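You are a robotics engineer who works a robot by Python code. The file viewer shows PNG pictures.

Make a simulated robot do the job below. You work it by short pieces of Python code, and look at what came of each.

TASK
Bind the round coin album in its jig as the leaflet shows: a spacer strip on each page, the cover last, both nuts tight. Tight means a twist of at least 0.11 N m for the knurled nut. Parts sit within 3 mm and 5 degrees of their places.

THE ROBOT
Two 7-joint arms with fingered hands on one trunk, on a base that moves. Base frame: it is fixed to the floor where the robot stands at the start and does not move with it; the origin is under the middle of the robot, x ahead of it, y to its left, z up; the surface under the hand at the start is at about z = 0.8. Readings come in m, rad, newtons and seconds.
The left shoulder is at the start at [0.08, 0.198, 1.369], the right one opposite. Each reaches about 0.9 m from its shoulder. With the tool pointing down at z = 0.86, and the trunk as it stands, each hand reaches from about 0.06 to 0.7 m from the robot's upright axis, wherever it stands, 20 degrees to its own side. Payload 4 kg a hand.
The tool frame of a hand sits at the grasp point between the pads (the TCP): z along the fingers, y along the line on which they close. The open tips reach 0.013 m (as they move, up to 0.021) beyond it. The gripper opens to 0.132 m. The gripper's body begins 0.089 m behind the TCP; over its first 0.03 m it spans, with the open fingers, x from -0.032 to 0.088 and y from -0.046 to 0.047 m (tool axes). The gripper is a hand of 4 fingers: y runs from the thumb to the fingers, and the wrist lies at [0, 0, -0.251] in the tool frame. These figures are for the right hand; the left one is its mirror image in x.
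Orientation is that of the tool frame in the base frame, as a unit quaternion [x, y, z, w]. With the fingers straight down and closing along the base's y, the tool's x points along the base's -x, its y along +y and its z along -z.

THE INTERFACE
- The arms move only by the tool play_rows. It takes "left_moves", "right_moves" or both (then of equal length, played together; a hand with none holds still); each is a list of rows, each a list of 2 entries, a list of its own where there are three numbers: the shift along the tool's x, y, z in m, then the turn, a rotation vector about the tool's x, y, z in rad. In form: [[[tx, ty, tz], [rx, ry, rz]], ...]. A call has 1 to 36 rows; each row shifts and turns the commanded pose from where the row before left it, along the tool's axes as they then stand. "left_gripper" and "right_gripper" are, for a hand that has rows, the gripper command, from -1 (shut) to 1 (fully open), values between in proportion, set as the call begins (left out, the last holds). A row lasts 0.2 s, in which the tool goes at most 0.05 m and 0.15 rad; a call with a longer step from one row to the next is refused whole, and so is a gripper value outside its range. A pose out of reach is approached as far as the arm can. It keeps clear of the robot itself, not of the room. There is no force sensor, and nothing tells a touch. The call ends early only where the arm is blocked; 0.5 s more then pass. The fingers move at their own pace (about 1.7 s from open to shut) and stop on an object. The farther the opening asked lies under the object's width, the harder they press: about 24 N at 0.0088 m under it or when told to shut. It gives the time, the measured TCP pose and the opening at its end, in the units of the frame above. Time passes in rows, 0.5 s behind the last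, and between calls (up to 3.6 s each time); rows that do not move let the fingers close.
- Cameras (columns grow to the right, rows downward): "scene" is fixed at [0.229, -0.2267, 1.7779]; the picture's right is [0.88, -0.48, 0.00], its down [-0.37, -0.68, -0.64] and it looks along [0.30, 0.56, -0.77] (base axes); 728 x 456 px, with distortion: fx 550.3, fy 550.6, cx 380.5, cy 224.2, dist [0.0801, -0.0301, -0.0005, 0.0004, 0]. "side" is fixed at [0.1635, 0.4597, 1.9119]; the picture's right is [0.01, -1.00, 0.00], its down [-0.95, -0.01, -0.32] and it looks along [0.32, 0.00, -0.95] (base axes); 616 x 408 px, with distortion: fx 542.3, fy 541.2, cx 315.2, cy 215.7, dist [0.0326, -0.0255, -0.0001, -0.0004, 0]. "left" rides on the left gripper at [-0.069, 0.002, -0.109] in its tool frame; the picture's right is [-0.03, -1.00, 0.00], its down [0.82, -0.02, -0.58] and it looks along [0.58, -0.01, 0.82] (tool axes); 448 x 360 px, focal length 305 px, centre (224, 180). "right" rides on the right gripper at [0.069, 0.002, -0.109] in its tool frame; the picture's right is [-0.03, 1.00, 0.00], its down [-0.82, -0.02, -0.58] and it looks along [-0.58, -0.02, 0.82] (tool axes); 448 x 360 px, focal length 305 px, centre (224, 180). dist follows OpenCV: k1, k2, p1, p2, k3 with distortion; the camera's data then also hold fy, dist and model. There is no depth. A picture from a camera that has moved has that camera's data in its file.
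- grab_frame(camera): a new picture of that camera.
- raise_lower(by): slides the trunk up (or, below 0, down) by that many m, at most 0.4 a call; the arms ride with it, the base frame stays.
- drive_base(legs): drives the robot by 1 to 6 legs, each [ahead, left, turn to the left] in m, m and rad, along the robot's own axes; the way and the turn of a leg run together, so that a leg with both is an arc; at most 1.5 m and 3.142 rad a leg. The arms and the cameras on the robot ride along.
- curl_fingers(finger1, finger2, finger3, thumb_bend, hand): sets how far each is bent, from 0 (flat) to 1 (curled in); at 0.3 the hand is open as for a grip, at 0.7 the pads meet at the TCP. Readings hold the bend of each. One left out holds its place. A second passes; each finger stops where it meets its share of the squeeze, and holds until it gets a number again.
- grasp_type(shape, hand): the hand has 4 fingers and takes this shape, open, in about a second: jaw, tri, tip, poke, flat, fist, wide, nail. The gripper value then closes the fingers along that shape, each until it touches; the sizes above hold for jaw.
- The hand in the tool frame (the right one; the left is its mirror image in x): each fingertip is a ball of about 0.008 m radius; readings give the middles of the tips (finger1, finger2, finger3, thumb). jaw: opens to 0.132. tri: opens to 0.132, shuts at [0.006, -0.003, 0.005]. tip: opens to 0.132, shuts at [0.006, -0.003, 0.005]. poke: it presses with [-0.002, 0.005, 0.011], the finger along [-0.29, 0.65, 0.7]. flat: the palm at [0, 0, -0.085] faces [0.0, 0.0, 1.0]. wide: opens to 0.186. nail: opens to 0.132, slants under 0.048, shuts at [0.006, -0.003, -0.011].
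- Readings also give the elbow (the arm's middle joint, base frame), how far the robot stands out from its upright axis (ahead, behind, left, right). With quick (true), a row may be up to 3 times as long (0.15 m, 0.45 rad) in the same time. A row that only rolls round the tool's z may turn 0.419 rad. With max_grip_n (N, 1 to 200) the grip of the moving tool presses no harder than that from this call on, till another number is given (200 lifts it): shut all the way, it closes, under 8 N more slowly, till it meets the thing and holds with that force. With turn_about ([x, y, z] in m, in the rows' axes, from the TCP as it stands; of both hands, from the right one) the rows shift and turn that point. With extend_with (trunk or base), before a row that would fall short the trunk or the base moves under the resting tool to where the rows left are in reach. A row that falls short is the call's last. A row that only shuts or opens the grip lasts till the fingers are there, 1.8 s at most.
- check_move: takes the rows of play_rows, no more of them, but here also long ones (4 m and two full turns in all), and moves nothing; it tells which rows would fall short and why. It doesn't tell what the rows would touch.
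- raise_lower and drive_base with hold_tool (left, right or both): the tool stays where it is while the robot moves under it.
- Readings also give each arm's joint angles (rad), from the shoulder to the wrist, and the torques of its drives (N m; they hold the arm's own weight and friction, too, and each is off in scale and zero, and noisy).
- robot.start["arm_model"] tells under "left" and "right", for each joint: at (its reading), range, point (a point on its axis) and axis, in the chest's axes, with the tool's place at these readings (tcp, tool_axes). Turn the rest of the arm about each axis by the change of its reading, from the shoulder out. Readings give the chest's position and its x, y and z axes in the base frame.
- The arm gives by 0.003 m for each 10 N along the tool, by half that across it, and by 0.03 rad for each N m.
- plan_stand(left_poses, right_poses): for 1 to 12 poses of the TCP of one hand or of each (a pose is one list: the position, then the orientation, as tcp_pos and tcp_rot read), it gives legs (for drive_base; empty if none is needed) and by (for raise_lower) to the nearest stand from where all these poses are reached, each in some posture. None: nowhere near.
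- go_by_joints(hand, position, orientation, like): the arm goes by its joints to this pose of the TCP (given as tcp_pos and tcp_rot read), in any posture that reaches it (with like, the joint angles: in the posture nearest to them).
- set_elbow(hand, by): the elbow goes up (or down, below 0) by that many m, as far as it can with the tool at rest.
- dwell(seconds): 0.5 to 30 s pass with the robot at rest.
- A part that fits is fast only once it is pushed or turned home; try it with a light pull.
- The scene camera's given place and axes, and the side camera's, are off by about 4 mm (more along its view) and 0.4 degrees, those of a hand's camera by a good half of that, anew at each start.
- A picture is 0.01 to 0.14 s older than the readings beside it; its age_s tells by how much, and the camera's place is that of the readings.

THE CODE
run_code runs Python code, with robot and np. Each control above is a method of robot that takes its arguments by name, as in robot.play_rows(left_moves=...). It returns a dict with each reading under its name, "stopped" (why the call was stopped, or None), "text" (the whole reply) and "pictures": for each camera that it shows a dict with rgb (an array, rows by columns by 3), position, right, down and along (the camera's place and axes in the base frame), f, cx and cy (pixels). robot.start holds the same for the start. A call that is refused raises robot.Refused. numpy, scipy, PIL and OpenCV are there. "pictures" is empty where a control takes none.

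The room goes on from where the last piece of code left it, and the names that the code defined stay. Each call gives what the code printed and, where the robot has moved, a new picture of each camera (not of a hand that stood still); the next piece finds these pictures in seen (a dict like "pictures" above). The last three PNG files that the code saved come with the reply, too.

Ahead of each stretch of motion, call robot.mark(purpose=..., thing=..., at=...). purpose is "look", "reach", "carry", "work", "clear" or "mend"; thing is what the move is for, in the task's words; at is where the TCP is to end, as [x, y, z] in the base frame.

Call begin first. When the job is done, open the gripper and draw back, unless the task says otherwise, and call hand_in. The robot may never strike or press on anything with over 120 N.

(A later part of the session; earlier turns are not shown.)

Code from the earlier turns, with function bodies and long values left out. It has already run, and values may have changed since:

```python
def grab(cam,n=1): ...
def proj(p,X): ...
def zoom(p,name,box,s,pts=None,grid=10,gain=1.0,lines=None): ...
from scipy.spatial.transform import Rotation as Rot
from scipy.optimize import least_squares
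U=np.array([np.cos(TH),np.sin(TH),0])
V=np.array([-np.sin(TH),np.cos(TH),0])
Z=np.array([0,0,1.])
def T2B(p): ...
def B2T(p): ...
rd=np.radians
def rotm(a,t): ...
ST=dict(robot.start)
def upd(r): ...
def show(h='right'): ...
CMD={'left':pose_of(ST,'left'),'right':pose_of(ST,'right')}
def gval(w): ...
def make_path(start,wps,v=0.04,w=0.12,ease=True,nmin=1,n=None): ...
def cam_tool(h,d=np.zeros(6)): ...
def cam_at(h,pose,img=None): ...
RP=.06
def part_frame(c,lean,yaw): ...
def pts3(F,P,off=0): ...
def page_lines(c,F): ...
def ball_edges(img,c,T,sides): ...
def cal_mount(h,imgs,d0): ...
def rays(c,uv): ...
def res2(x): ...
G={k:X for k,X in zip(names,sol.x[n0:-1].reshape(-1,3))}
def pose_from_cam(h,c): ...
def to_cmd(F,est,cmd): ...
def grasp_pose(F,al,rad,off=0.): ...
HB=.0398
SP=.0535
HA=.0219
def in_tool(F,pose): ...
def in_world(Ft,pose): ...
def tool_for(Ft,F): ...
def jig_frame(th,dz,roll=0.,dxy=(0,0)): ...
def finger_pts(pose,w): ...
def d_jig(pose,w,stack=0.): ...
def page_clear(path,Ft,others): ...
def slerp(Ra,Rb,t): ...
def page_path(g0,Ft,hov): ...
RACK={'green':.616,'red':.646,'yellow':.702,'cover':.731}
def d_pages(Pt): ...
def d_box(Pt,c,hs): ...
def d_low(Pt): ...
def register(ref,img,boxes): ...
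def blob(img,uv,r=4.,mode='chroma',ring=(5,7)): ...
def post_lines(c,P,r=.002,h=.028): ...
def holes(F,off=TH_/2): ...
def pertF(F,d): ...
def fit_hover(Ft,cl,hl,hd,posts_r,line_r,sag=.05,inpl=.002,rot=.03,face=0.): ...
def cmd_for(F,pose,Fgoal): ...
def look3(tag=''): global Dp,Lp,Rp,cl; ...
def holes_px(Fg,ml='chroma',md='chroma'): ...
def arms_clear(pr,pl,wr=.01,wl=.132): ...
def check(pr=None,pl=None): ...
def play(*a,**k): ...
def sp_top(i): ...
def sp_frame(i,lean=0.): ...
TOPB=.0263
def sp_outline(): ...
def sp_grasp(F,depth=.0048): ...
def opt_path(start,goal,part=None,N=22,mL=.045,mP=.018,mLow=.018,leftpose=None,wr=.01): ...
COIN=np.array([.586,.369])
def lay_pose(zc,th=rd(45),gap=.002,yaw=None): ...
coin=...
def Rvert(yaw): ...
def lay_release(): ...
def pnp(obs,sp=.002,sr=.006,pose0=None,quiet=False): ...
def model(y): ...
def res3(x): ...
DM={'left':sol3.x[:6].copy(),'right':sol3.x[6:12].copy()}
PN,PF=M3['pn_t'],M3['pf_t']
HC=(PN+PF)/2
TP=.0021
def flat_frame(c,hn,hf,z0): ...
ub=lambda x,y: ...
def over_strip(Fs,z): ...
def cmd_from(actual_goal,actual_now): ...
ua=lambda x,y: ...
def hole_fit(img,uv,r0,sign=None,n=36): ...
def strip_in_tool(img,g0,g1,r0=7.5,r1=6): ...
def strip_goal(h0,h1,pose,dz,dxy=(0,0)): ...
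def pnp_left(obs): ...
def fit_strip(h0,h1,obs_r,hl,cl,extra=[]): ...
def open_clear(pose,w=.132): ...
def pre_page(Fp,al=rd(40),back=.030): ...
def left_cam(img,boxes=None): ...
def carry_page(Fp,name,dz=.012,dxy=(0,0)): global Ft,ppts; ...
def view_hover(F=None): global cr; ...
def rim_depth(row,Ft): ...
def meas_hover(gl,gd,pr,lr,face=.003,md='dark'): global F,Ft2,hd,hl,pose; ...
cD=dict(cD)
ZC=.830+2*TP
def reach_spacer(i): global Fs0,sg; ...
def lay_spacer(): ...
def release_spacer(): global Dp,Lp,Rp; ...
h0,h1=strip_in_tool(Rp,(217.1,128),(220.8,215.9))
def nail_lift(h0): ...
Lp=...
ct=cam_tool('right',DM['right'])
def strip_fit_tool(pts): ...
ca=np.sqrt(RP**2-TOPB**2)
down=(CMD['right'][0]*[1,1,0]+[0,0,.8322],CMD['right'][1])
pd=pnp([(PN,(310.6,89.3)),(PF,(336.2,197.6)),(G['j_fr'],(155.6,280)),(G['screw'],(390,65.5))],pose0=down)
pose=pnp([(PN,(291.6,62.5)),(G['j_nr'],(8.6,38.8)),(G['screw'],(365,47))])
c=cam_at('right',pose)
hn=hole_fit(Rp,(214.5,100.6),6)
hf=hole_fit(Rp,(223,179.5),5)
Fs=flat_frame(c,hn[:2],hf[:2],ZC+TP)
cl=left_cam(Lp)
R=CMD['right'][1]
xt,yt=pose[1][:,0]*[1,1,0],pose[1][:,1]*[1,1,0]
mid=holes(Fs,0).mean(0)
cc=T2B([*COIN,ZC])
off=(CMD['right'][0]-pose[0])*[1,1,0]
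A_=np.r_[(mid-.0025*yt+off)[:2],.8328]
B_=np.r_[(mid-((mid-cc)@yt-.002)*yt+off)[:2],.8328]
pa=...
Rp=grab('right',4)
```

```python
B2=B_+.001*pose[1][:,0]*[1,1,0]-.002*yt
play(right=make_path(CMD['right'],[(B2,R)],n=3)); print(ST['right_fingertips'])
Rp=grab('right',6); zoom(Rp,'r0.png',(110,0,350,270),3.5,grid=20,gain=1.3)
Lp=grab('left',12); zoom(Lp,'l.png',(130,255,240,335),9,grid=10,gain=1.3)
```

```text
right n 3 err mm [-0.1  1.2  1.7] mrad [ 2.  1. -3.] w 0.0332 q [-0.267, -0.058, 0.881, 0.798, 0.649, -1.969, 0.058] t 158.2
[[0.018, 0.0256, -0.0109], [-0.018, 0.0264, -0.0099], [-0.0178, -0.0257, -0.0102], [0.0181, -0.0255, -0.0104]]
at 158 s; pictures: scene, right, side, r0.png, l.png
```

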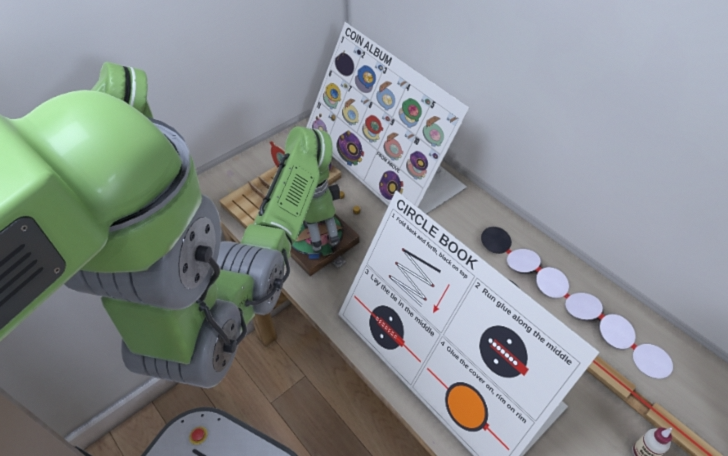

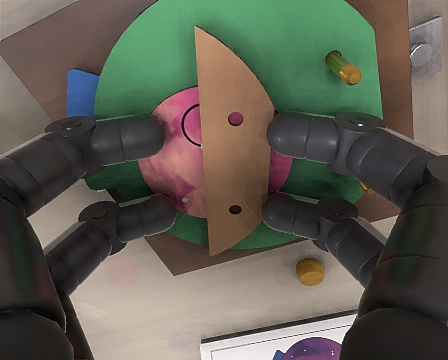

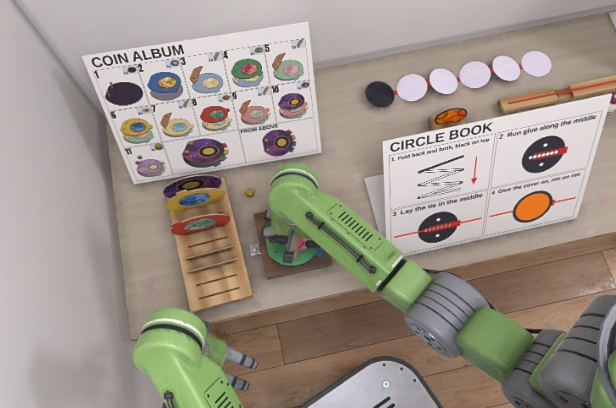

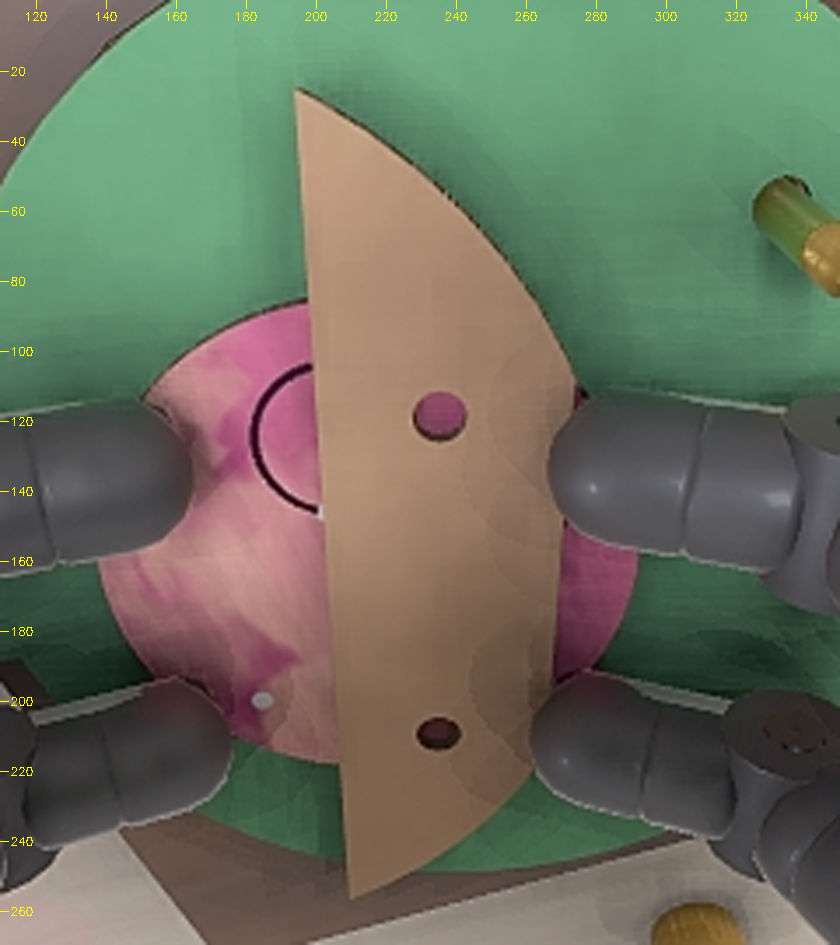

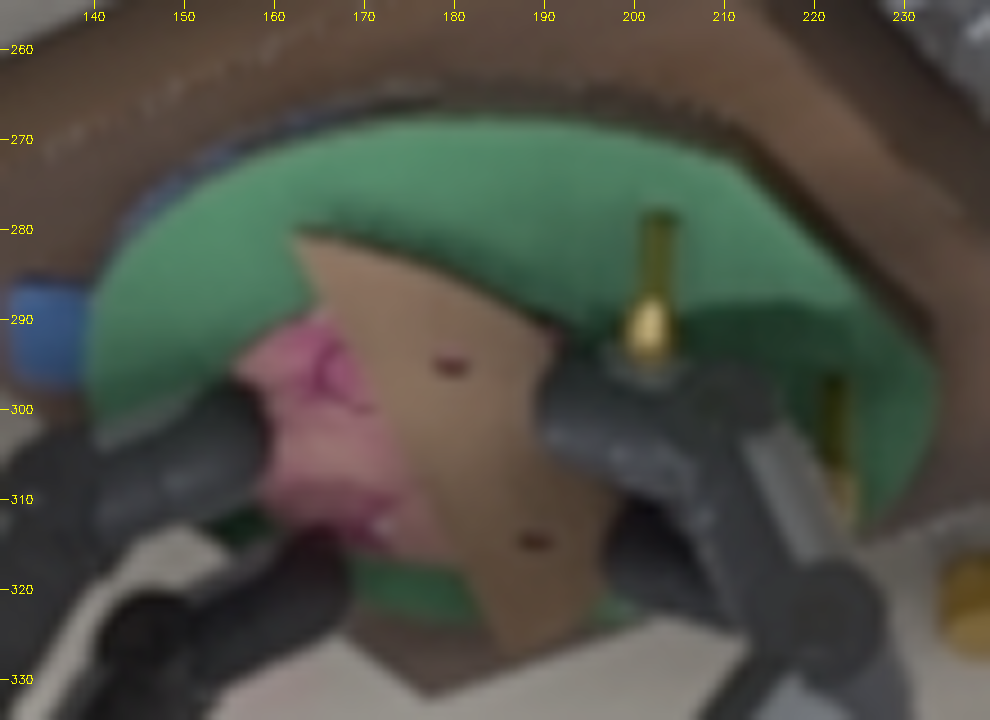

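```python
p=np.r_[B2[:2],.8306]
play(right=[(p+[0,0,.001],R),(p,R)]); print(ST['right_fingertips'])
play(right=[(p,R)]*6,rg=-1,max_grip_n=5); print(ST['right_fingertips'])
Rp=grab('right',6); zoom(Rp,'r0.png',(110,0,350,270),3.5,grid=20,gain=1.3)
```

```text
right n 2 err mm [-0.1  0.9  3.4] mrad [ 2.  1. -3.] w 0.0335 q [-0.267, -0.058, 0.88, 0.796, 0.649, -1.965, 0.056] t 159.0
[[0.018, 0.0256, -0.0109], [-0.0182, 0.0259, -0.0116], [-0.0178, -0.0257, -0.0102], [0.0181, -0.0255, -0.0104]]
right n 6 err mm [1.4 2.1 1.7] mrad [ 2. -1. -3.] w 0.0219 q [-0.267, -0.059, 0.88, 0.798, 0.648, -1.963, 0.056] t 160.4
[[0.0175, 0.0176, -0.0111], [-0.0189, 0.0182, -0.0116], [-0.0185, -0.0195, -0.0114], [0.0182, -0.0203, -0.0122]]
at 160 s; pictures: scene, right, side, r0.png
```

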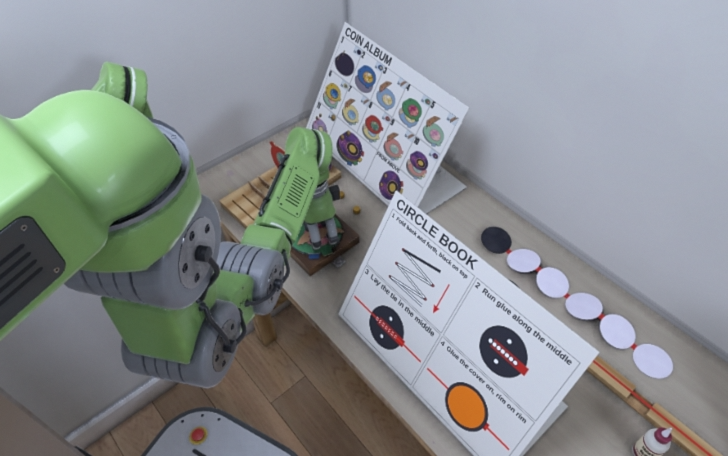

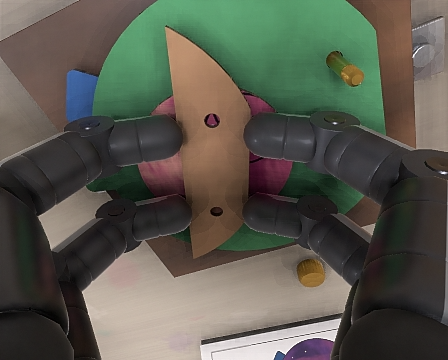

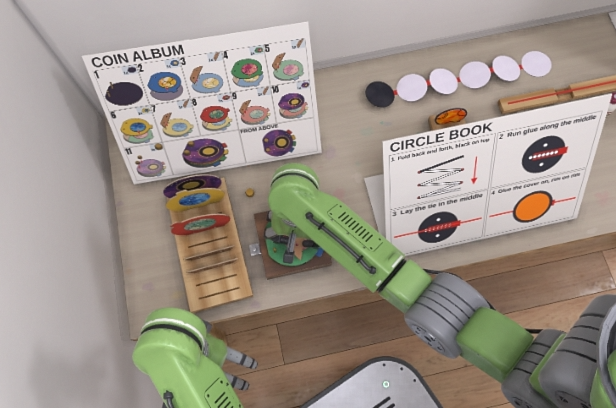

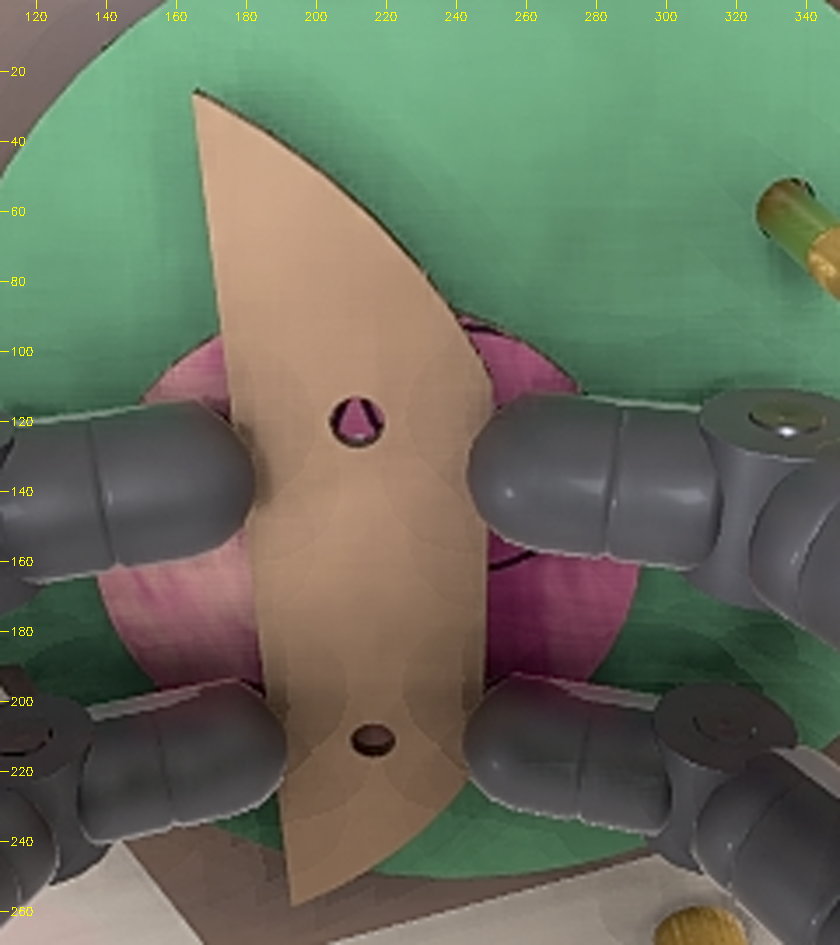

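```python
def strip_to_posts(g0,g1,zh=.8545):
    global h0,h1,Rp,Lp,cl
    h0,h1=strip_in_tool(Rp,g0,g1)
    p,R=CMD['right']; act=(p+T2B([.0010,.0007,0]),rotm(Z,.0005)@rotm(V,.003)@R)
    gc=cmd_from(strip_goal(h0,h1,act,.003),act); gc=(np.r_[gc[0][:2],zh],gc[1]); print(B2T(gc[0]))
    up=[(p+[0,0,d],R) for d in(.004,.010)]
    hi=.8615
    pa=up+make_path(up[-1],[(np.r_[p[:2]+.04*(gc[0]-p)[:2],hi-.005],slerp(R,gc[1],.1)),(np.r_[(p+.25*(gc[0]-p))[:2],hi],slerp(R,gc[1],.4)),(np.r_[(p+.8*(gc[0]-p))[:2],hi],slerp(R,gc[1],.9)),(gc[0]+[0,0,.004],gc[1]),gc],v=.011,w=.10)
    print(np.round([B2T(q[0]) for q in pa],4))
    if not check(pa): return
    robot.mark(purpose='carry',thing='spacer strip',at=(gc[0]*[1,1,0]+[0,0,ZC-.003]).tolist())
    play(right=pa); show(); strip_look()
def strip_look():
    global Rp,Lp,cl
    Rp=grab('right',8); Lp=grab('left',12); cl=left_cam(Lp)
    zoom(Rp,'r.png',(190,100,235,140),20,grid=5,gain=1.4); zoom(Rp,'r2.png',(195,195,240,225),20,grid=5,gain=1.6); zoom(Lp,'l.png',(185,272,240,325),16,grid=5,gain=1.6)
strip_to_posts((211.7,120),(216.3,211))
```

```text
holes px [211.4  120.34   7.46   7.23] [216.12 211.11   6.33   4.65] in tool [ 0.022  -0.0012 -0.0063] [-0.0218 -0.0011 -0.0063]
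[0.5856 0.4221 0.8545]
[[0.5868 0.3677 0.8346]
 [0.5868 0.3677 0.8406]
 [0.5868 0.3679 0.8471]
 [0.5867 0.3698 0.8564]
 [0.5865 0.379  0.8613]
 [0.5863 0.3894 0.8615]
 [0.5861 0.4001 0.8615]
 [0.5859 0.4107 0.8615]
 [0.5856 0.4218 0.8591]
 [0.5856 0.4221 0.8545]]
every row is in reach
right n 10 err mm [0.2 0.7 0. ] mrad [-1. -5. -3.] w 0.0219 q [-0.361, 0.08, 0.833, 0.733, 0.667, -2.004, -0.185] t 162.9
right t 162.9 tcp [0.5858 0.4227 0.8545] z [ 0.007  0.007 -1.   ] x [-1.     0.016 -0.007] w 0.0219 q [-0.361, 0.08, 0.833, 0.733, 0.667, -2.004, -0.185]
left reg [[0.09, -0.21, 0.22], [-0.13, 0.04, 0.31], [-0.12, -0.2, 0.19], [0.13, 10.09, 1.21]]
at 163 s; pictures: scene, right, side, r.png, r2.png, l.png
```

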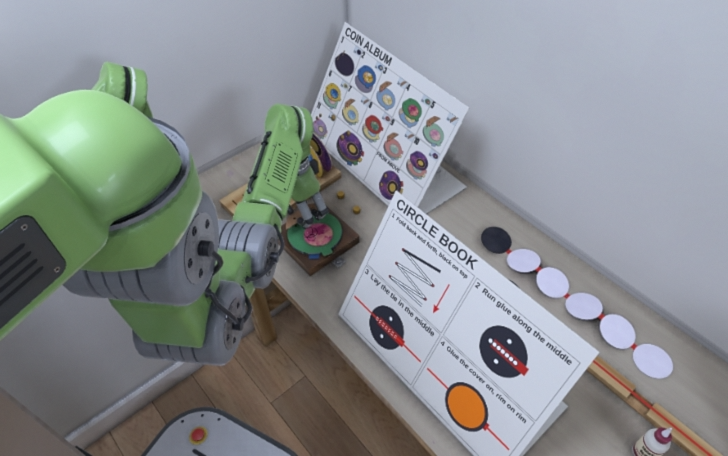

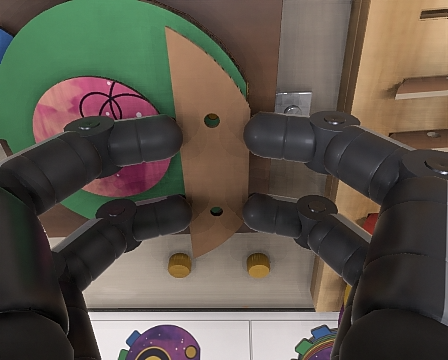

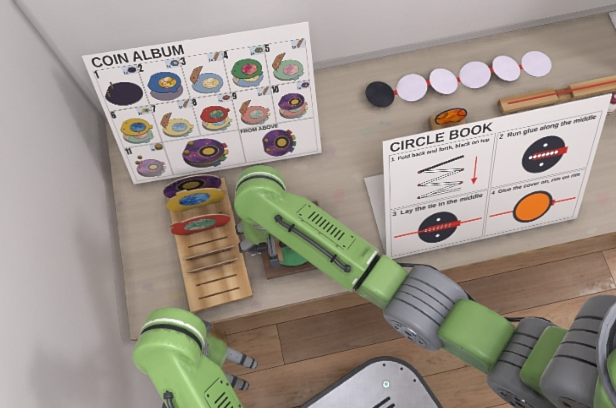

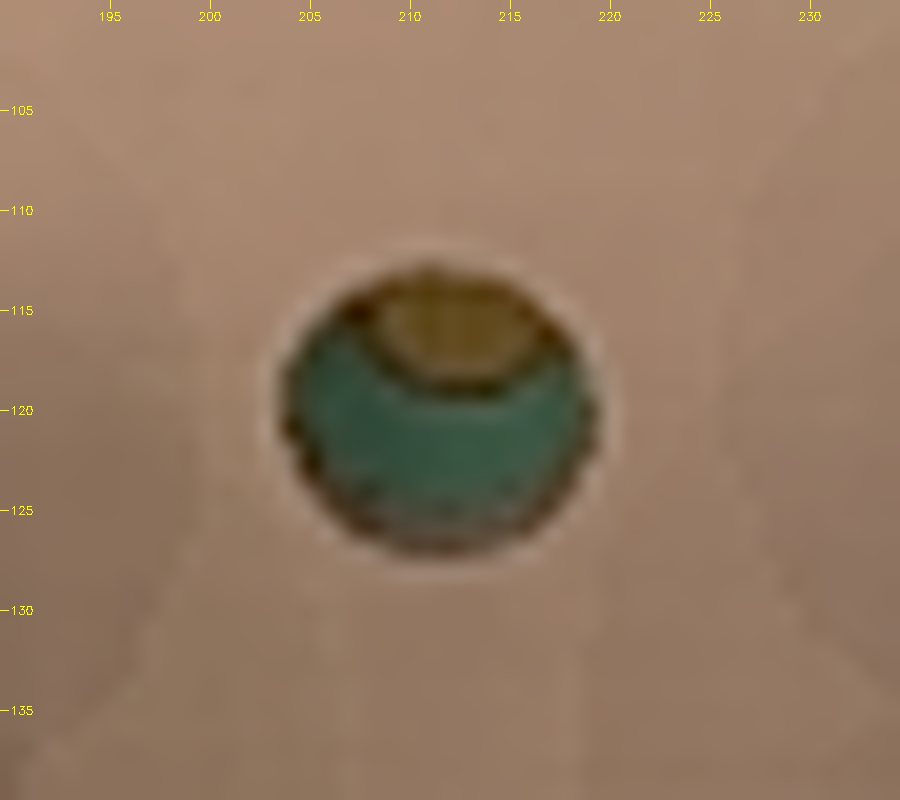

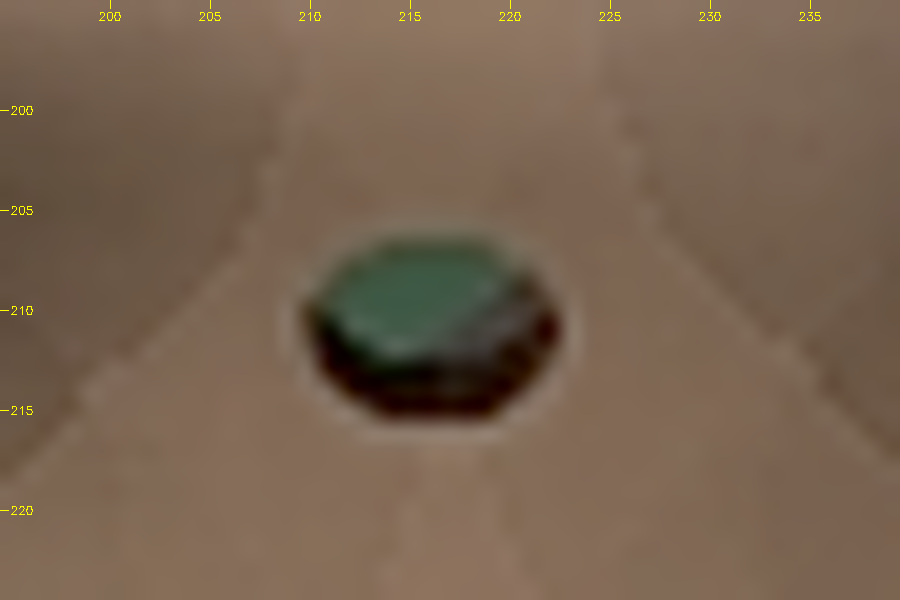

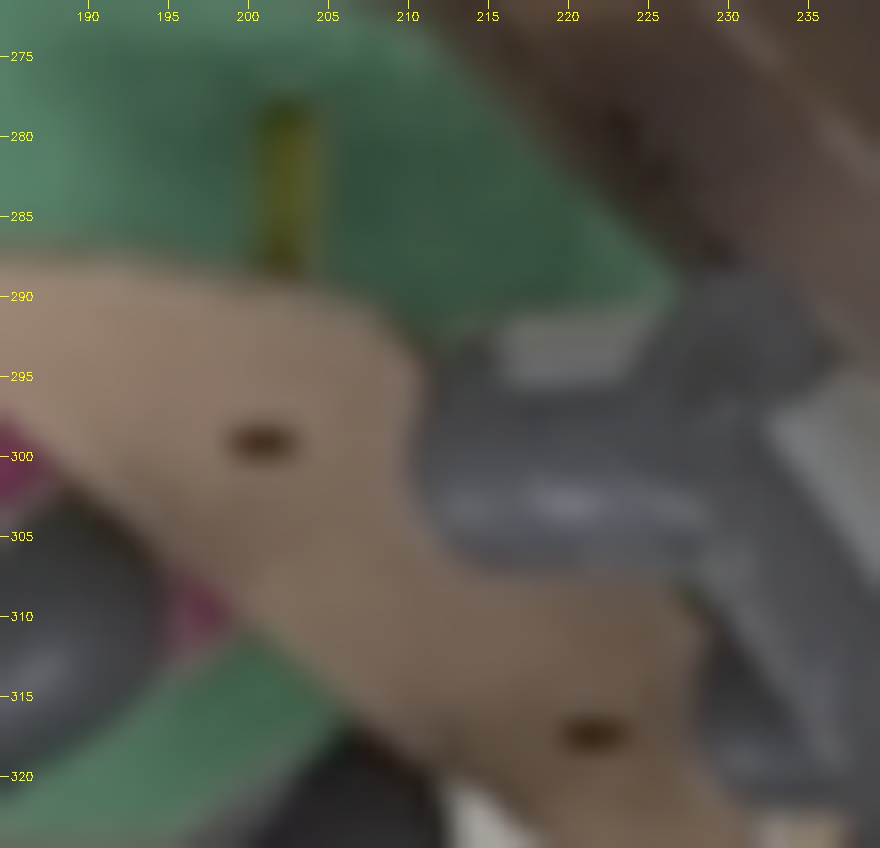

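```python
h0,h1=strip_in_tool(Rp,(211.5,120),(216.2,211))
pose=fit_strip(h0,h1,[(PN,(212.6,114.7),.3)],[(200.9,299.0),(221.6,317.2)],cl)
g=strip_goal(h0,h1,pose,.0012); gc=cmd_from(g,pose); print(B2T(gc[0]-CMD['right'][0]),Rot.from_matrix(gc[1]@CMD['right'][1].T).as_rotvec())
```

```text
holes px [211.44 120.17   7.8    7.23] [216.11 210.96   6.31   4.64] in tool [ 0.022  -0.0012 -0.0062] [-0.0218 -0.0011 -0.0062]
d [ 0.5  0.6 -0.2] [-1. -0.  3.] res [-0.4 -0.4 -1.4 -0.4 -0.9 -0.3]
top of holes - tips mm [-0.63 -0.17  6.58] [-0.56 -0.09  6.65]
[ 0.0006  0.0001 -0.0033] [ 0.      0.     -0.0019]
at 163 s; pictures: none, as the robot has not moved
```

```python
gc=(gc[0]+T2B([0,.0001,0]),CMD['right'][1])
play(right=make_path(CMD['right'],[gc],n=2)); strip_look()
```

```text
right n 2 err mm [1.7 1.3 0.4] mrad [-1. -5. -3.] w 0.0219 q [-0.361, 0.091, 0.82, 0.726, 0.66, -1.99, -0.192] t 163.8
left reg [[0.17, -0.23, 0.22], [-0.12, 0.06, 0.32], [-0.11, -0.19, 0.18], [1.32, 3.43, 1.24]]
at 164 s; pictures: scene, right, side, r.png, r2.png, l.png
```

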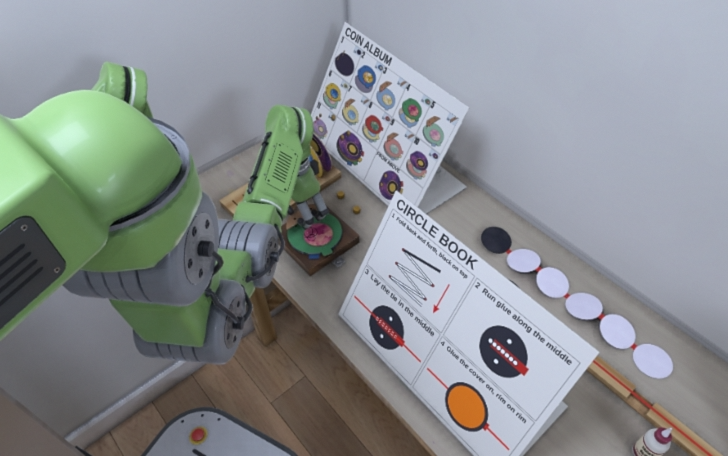

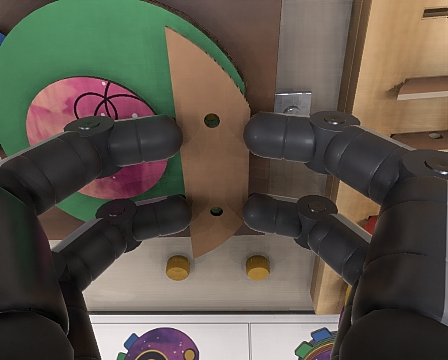

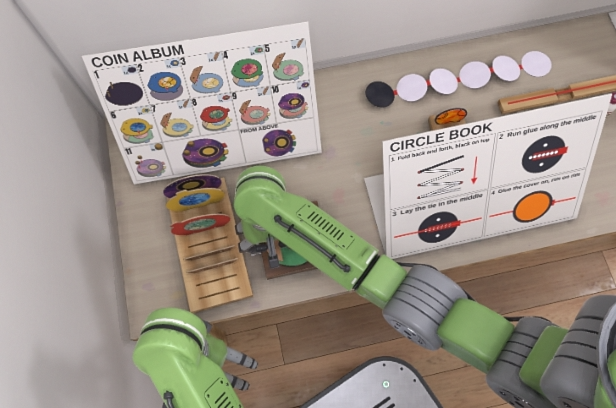

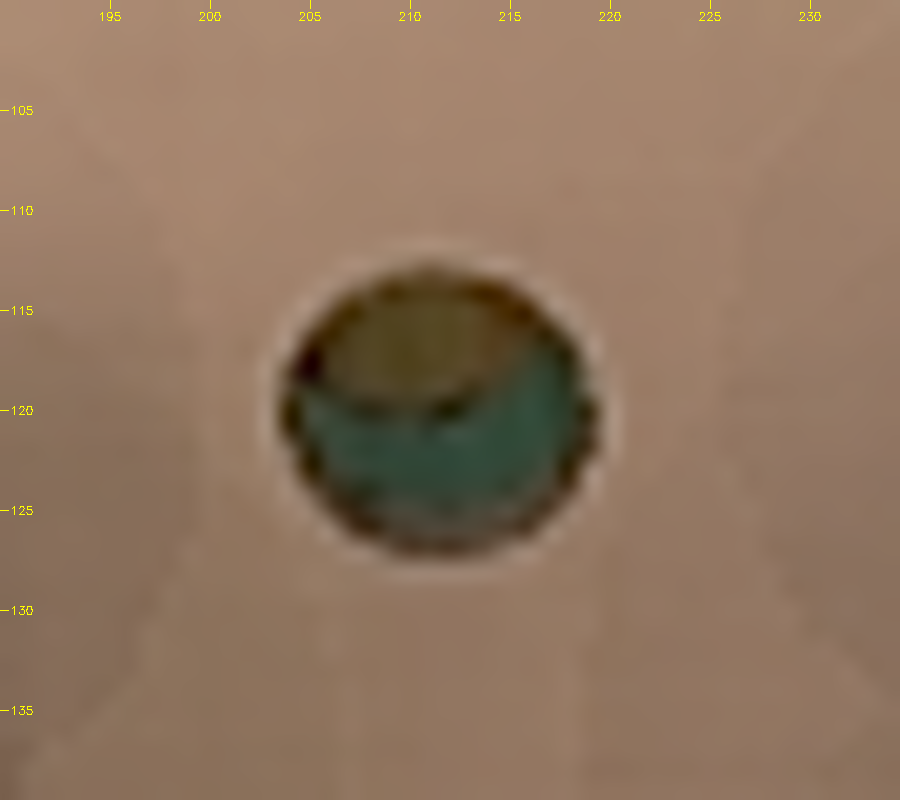

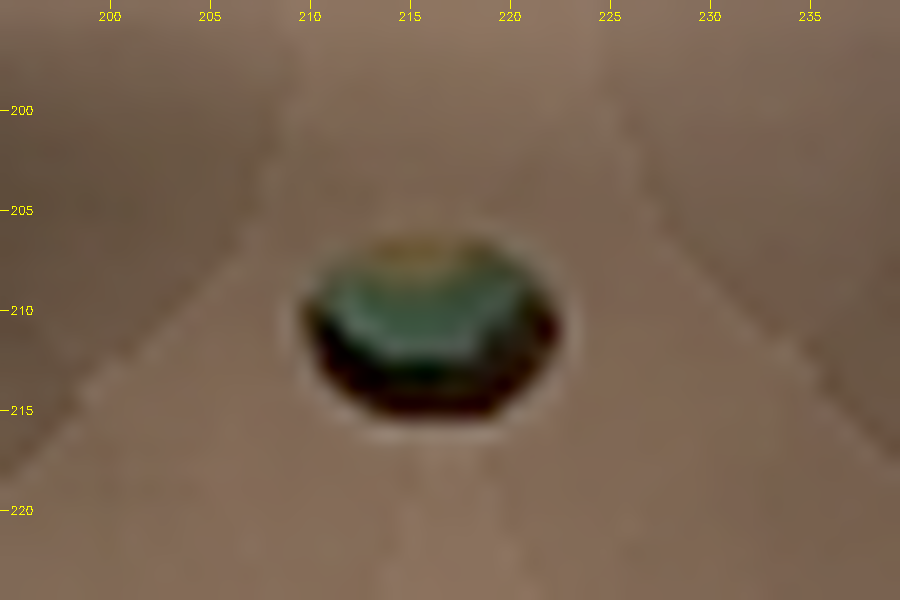

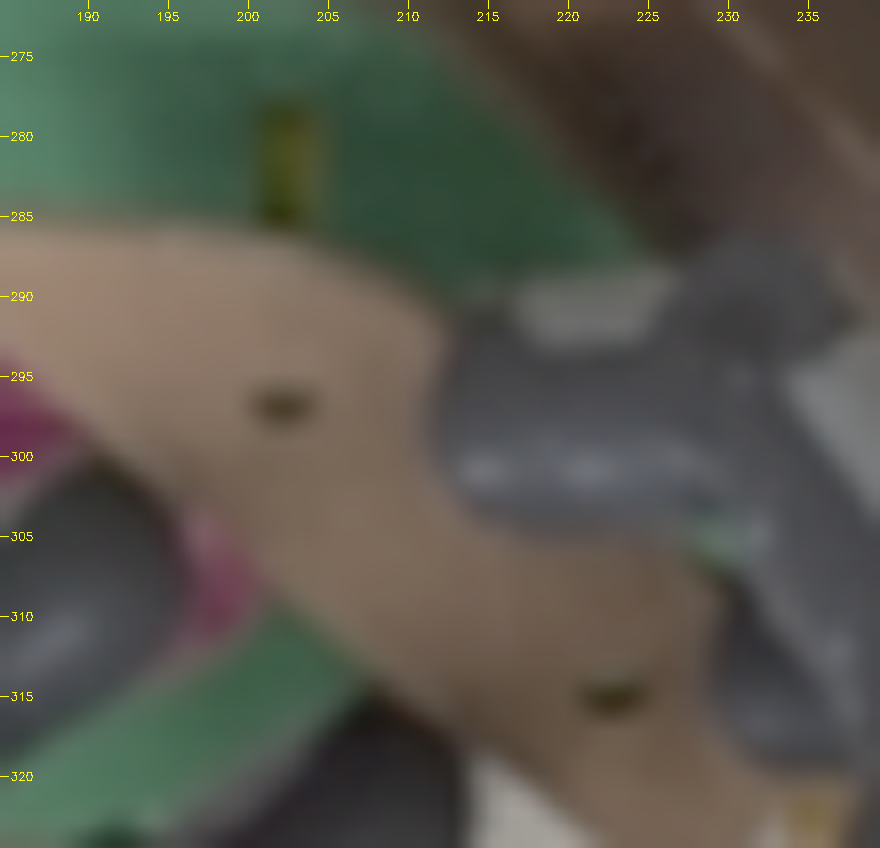

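```python
pose=fit_strip(h0,h1,[(PN,(210.0,116.2),.3),(PF+.002*U-.0006*Z,(215.4,208.7),.5)],[(202.2,296.6),(222.7,314.8)],cl)
e=pose[0]+pose[1]@(h0+h1)/2-HC
p,R=CMD['right']; p1=p-e*[.7,.7,0]
play(right=[(p1,R),(p1-[0,0,.0015],R),(p1-[0,0,.003],R),(p1-[0,0,.005],R)])
Rp=grab('right',6); zoom(Rp,'r.png',(160,90,270,230),7,grid=10,gain=1.4)
```

```text
d [ 0.8  1.1 -0.3] [-1.  1. -0.] res [-0.2 -0.3 -0.5 -0.5 -1.5 -0.8 -1.4 -0.7]
top of holes - tips mm [0.28 0.64 3.11] [0.35 0.58 3.11]
right n 4 err mm [1.1 0.9 0.7] mrad [ 1. -2.  1.] w 0.0219 q [-0.361, 0.098, 0.803, 0.723, 0.651, -1.972, -0.209] t 165.0
at 165 s; pictures: scene, right, side, r.png
```

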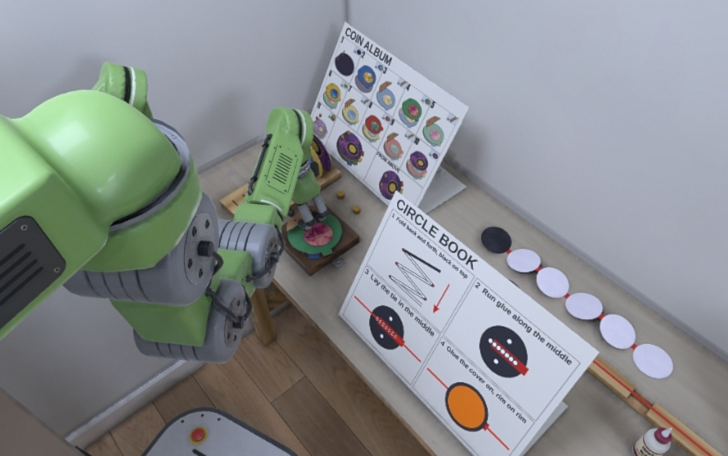

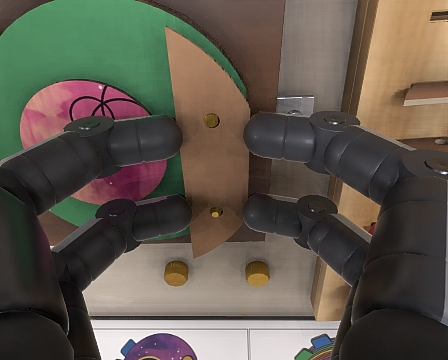

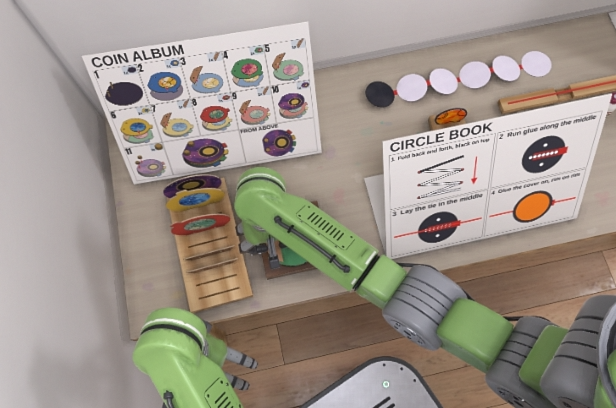

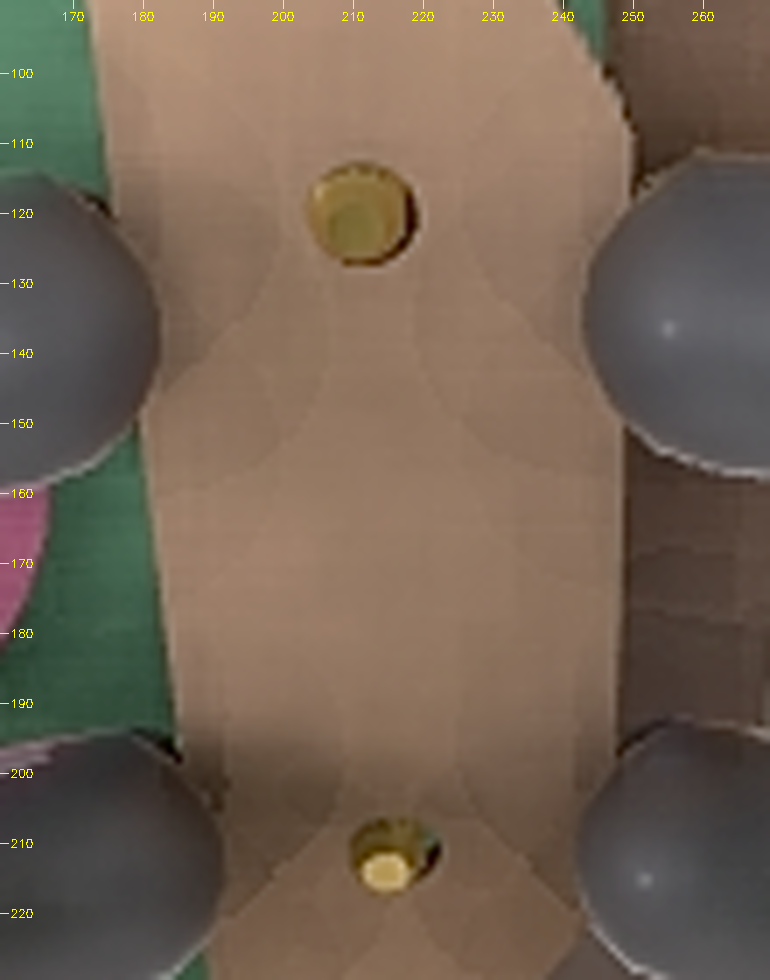

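```python
def strip_down(zend):
    p,R=CMD['right']; p1=p-T2B([0,.0004,0]); d=p[2]-zend
    play(right=[(p1-[0,0,k],R) for k in(d*.15,d*.45,d*.75,d-.0012,d)])
strip_down(.8312)
Rp=grab('right',4); Dp=grab('side',12); Sp=grab('scene',10)
zoom(Rp,'r.png',(100,0,340,270),3,grid=20,gain=1.3)
Fy=part_frame([.705,.557,.866],rd(-3),rd(2.5)); Fc=part_frame([.733,.558,.866],rd(-3),rd(2.5)); Fr=part_frame([.646,.555,.866],rd(3),rd(2.5))
zoom(Dp,'d.png',(155,165,245,245),11,lines=page_lines(cD,Fy)+page_lines(cD,Fc)+page_lines(cD,Fr))
```

```text
right n 5 err mm [2.6 1.7 0.3] mrad [-1. -2.  1.] w 0.0222 q [-0.361, 0.11, 0.764, 0.716, 0.625, -1.922, -0.236] t 166.4
at 167 s; pictures: scene, right, side, r.png, d.png
```

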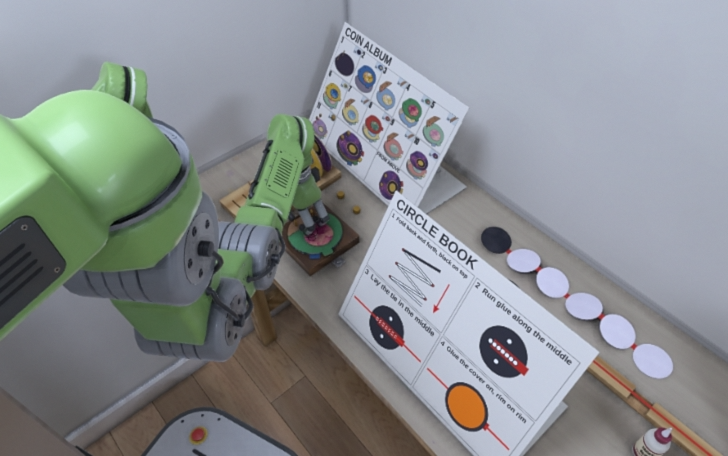

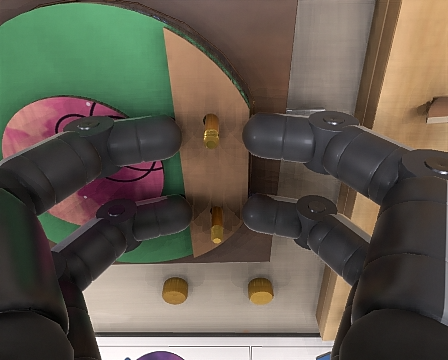

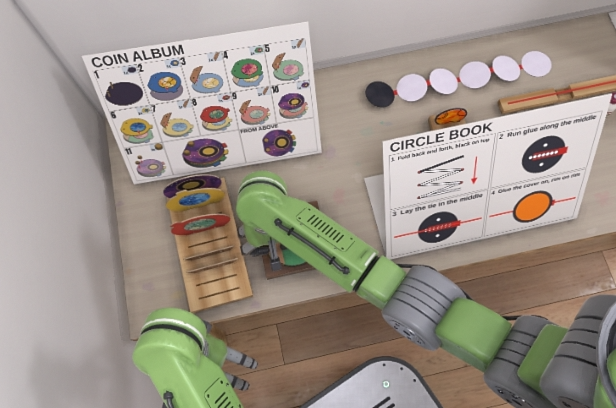

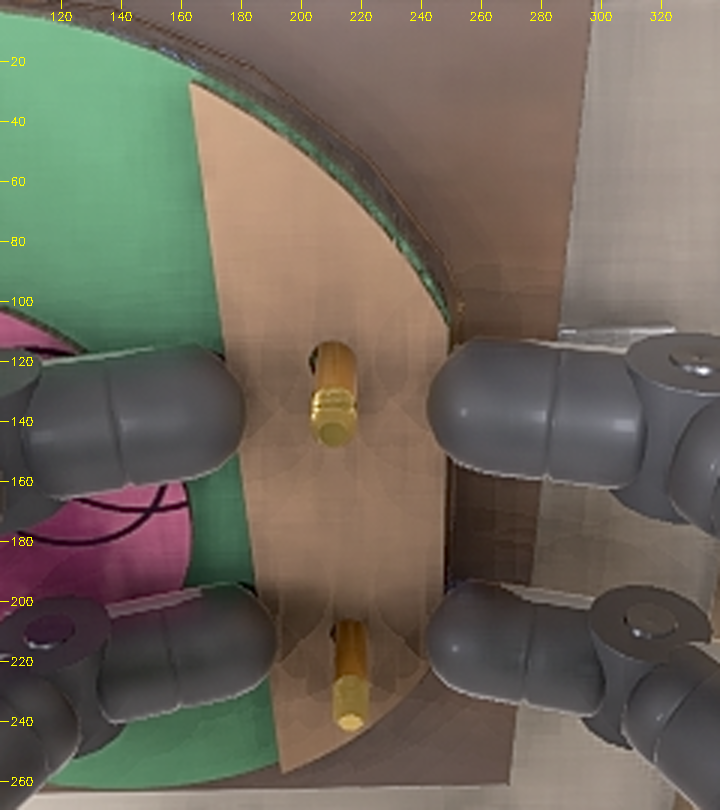

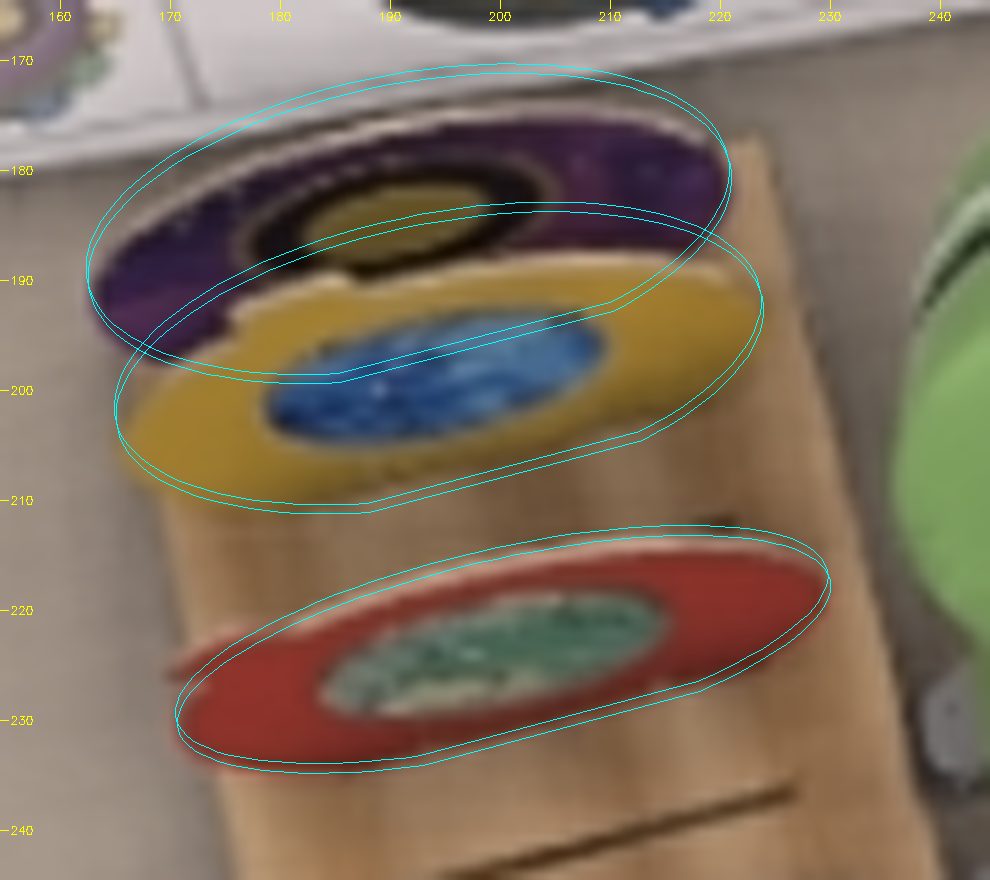

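```python
Fy=part_frame([.6995,.5575,.866],rd(3),rd(2.5)); RACK.update(red=.644,yellow=.699,cover=.729)
def to_page(Fp,name,go=True):
    global Rp,Lp,Dp
    pre=pre_page(Fp,back=.045); p,R=CMD['right']; rel=[(p,R)]*3+[(p+[0,0,d],R) for d in(.004,.012,.024,.036)]
    path=make_path(rel[-1],opt_path(rel[-1],pre,wr=.10,mP=.02,mLow=.02),v=.035,w=.125)
    cl_=[open_clear(q) for q in path]; print(len(path),np.round(cl_,3)); k=next(i for i in range(1,len(path)) if min(cl_[i:i+3])>=.019)
    ok=check(rel+path); m=arms_clear(rel+path,[CMD['left']],wr=.132); print('split',k)
    if not(ok and go and m[0]>.04 and m[1]>.03 and min(cl_[k:])>.012 and k<6): return
    robot.mark(purpose='clear',thing='spacer strip',at=path[k][0].tolist())
    play(right=rel+path[:k+1],rg=gval(.032),max_grip_n=30)
    upd(robot.grasp_type(shape='jaw',hand='right'))
    robot.mark(purpose='reach',thing=name,at=grasp_pose(Fp,rd(40),.0553)[0].tolist())
    play(right=path[k+1:],rg=gval(.007),max_grip_n=30); show()
    Rp=grab('right',6); Lp=grab('left',8); Dp=grab('side',8); c=cam_at('right',CMD['right'])
    zoom(Rp,'r.png',(130,0,300,230),4.5,grid=10,gain=1.2,lines=page_lines(c,Fp)); zoom(Lp,'l.png',(100,220,280,345),5,grid=10,gain=1.3)
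    A=Rp['avg']
    for v in(5,40,70,90,135,155,168): print(v,np.round(A[v-1:v+2,208:230].mean((0,2))).astype(int))
to_page(Fy,'yellow page')
```

```text
short [-0.0618  0.      0.0001 -0.1125 -0.1669] min [0.107 0.019 0.009 0.153 0.192]
16 [0.012 0.018 0.021 0.023 0.025 0.026 0.031 0.031 0.032 0.033 0.029 0.028 0.03  0.031 0.028 0.025]
every row is in reach
right rows 23 ik err 0.0002 leaflet clr 0.071 q end [-0.09  0.38  0.49  0.86  1.14 -1.69 -2.26] qmin [-0.36  0.07  0.49  0.71  0.62 -2.05 -2.26] qmax [-0.09  0.38  0.87  0.93  1.14 -1.69 -0.17]
arm to arm 0.153 left q [-0.03 -0.9   1.52  1.29  2.19  2.46 -0.29]
split 2
right n 10 err mm [1.  1.9 1. ] mrad [ 0.  2. -4.] w 0.0313 q [-0.321, 0.068, 0.86, 0.831, 0.73, -2.002, -0.483] t 169.8
right n 13 err mm [1.9 1.8 1.3] mrad [ 7. -2. -0.] w 0.0062 q [-0.087, 0.374, 0.511, 0.84, 1.147, -1.688, -2.267] t 173.8
right t 173.8 tcp [0.7002 0.4935 0.9456] z [ 0.014  0.649 -0.761] x [ 0.068 -0.76  -0.647] w 0.0062 q [-0.087, 0.374, 0.511, 0.84, 1.147, -1.688, -2.267]
5 [ 41  41  40  43  42  39  91  91  88  90  90  74 103 101  99 101 102 105 106 107 107 107]
40 [ 43  42  41  42  42  43  34 103 103 101 102 107  62  94  90  95  99 103 106 108 110 109]
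70 [ 56  61  61  63  64  61  60  52 112 116 114 117 127  56  71  62  75 110 104 103 103 103]
90 [148 148 146 147 148 149 149 150 159  98 106 108 108 105 105 105  91 134 156 152 152 152]
135 [141 141 142 142 143 143 143 143 143 143 141 134 134 136 144  95 108 102 133 150 148 148]
155 [140 141 141 141 141 141 142 142 142 141 140 147 155 151 152 151 140 143 143 143 143 143]
168 [142 142 142 142 142 143 143 143 143 142 144 152  98  87  88  87 154 143 143 143 144 143]
at 174 s; pictures: scene, right, side, r.png, l.png
```

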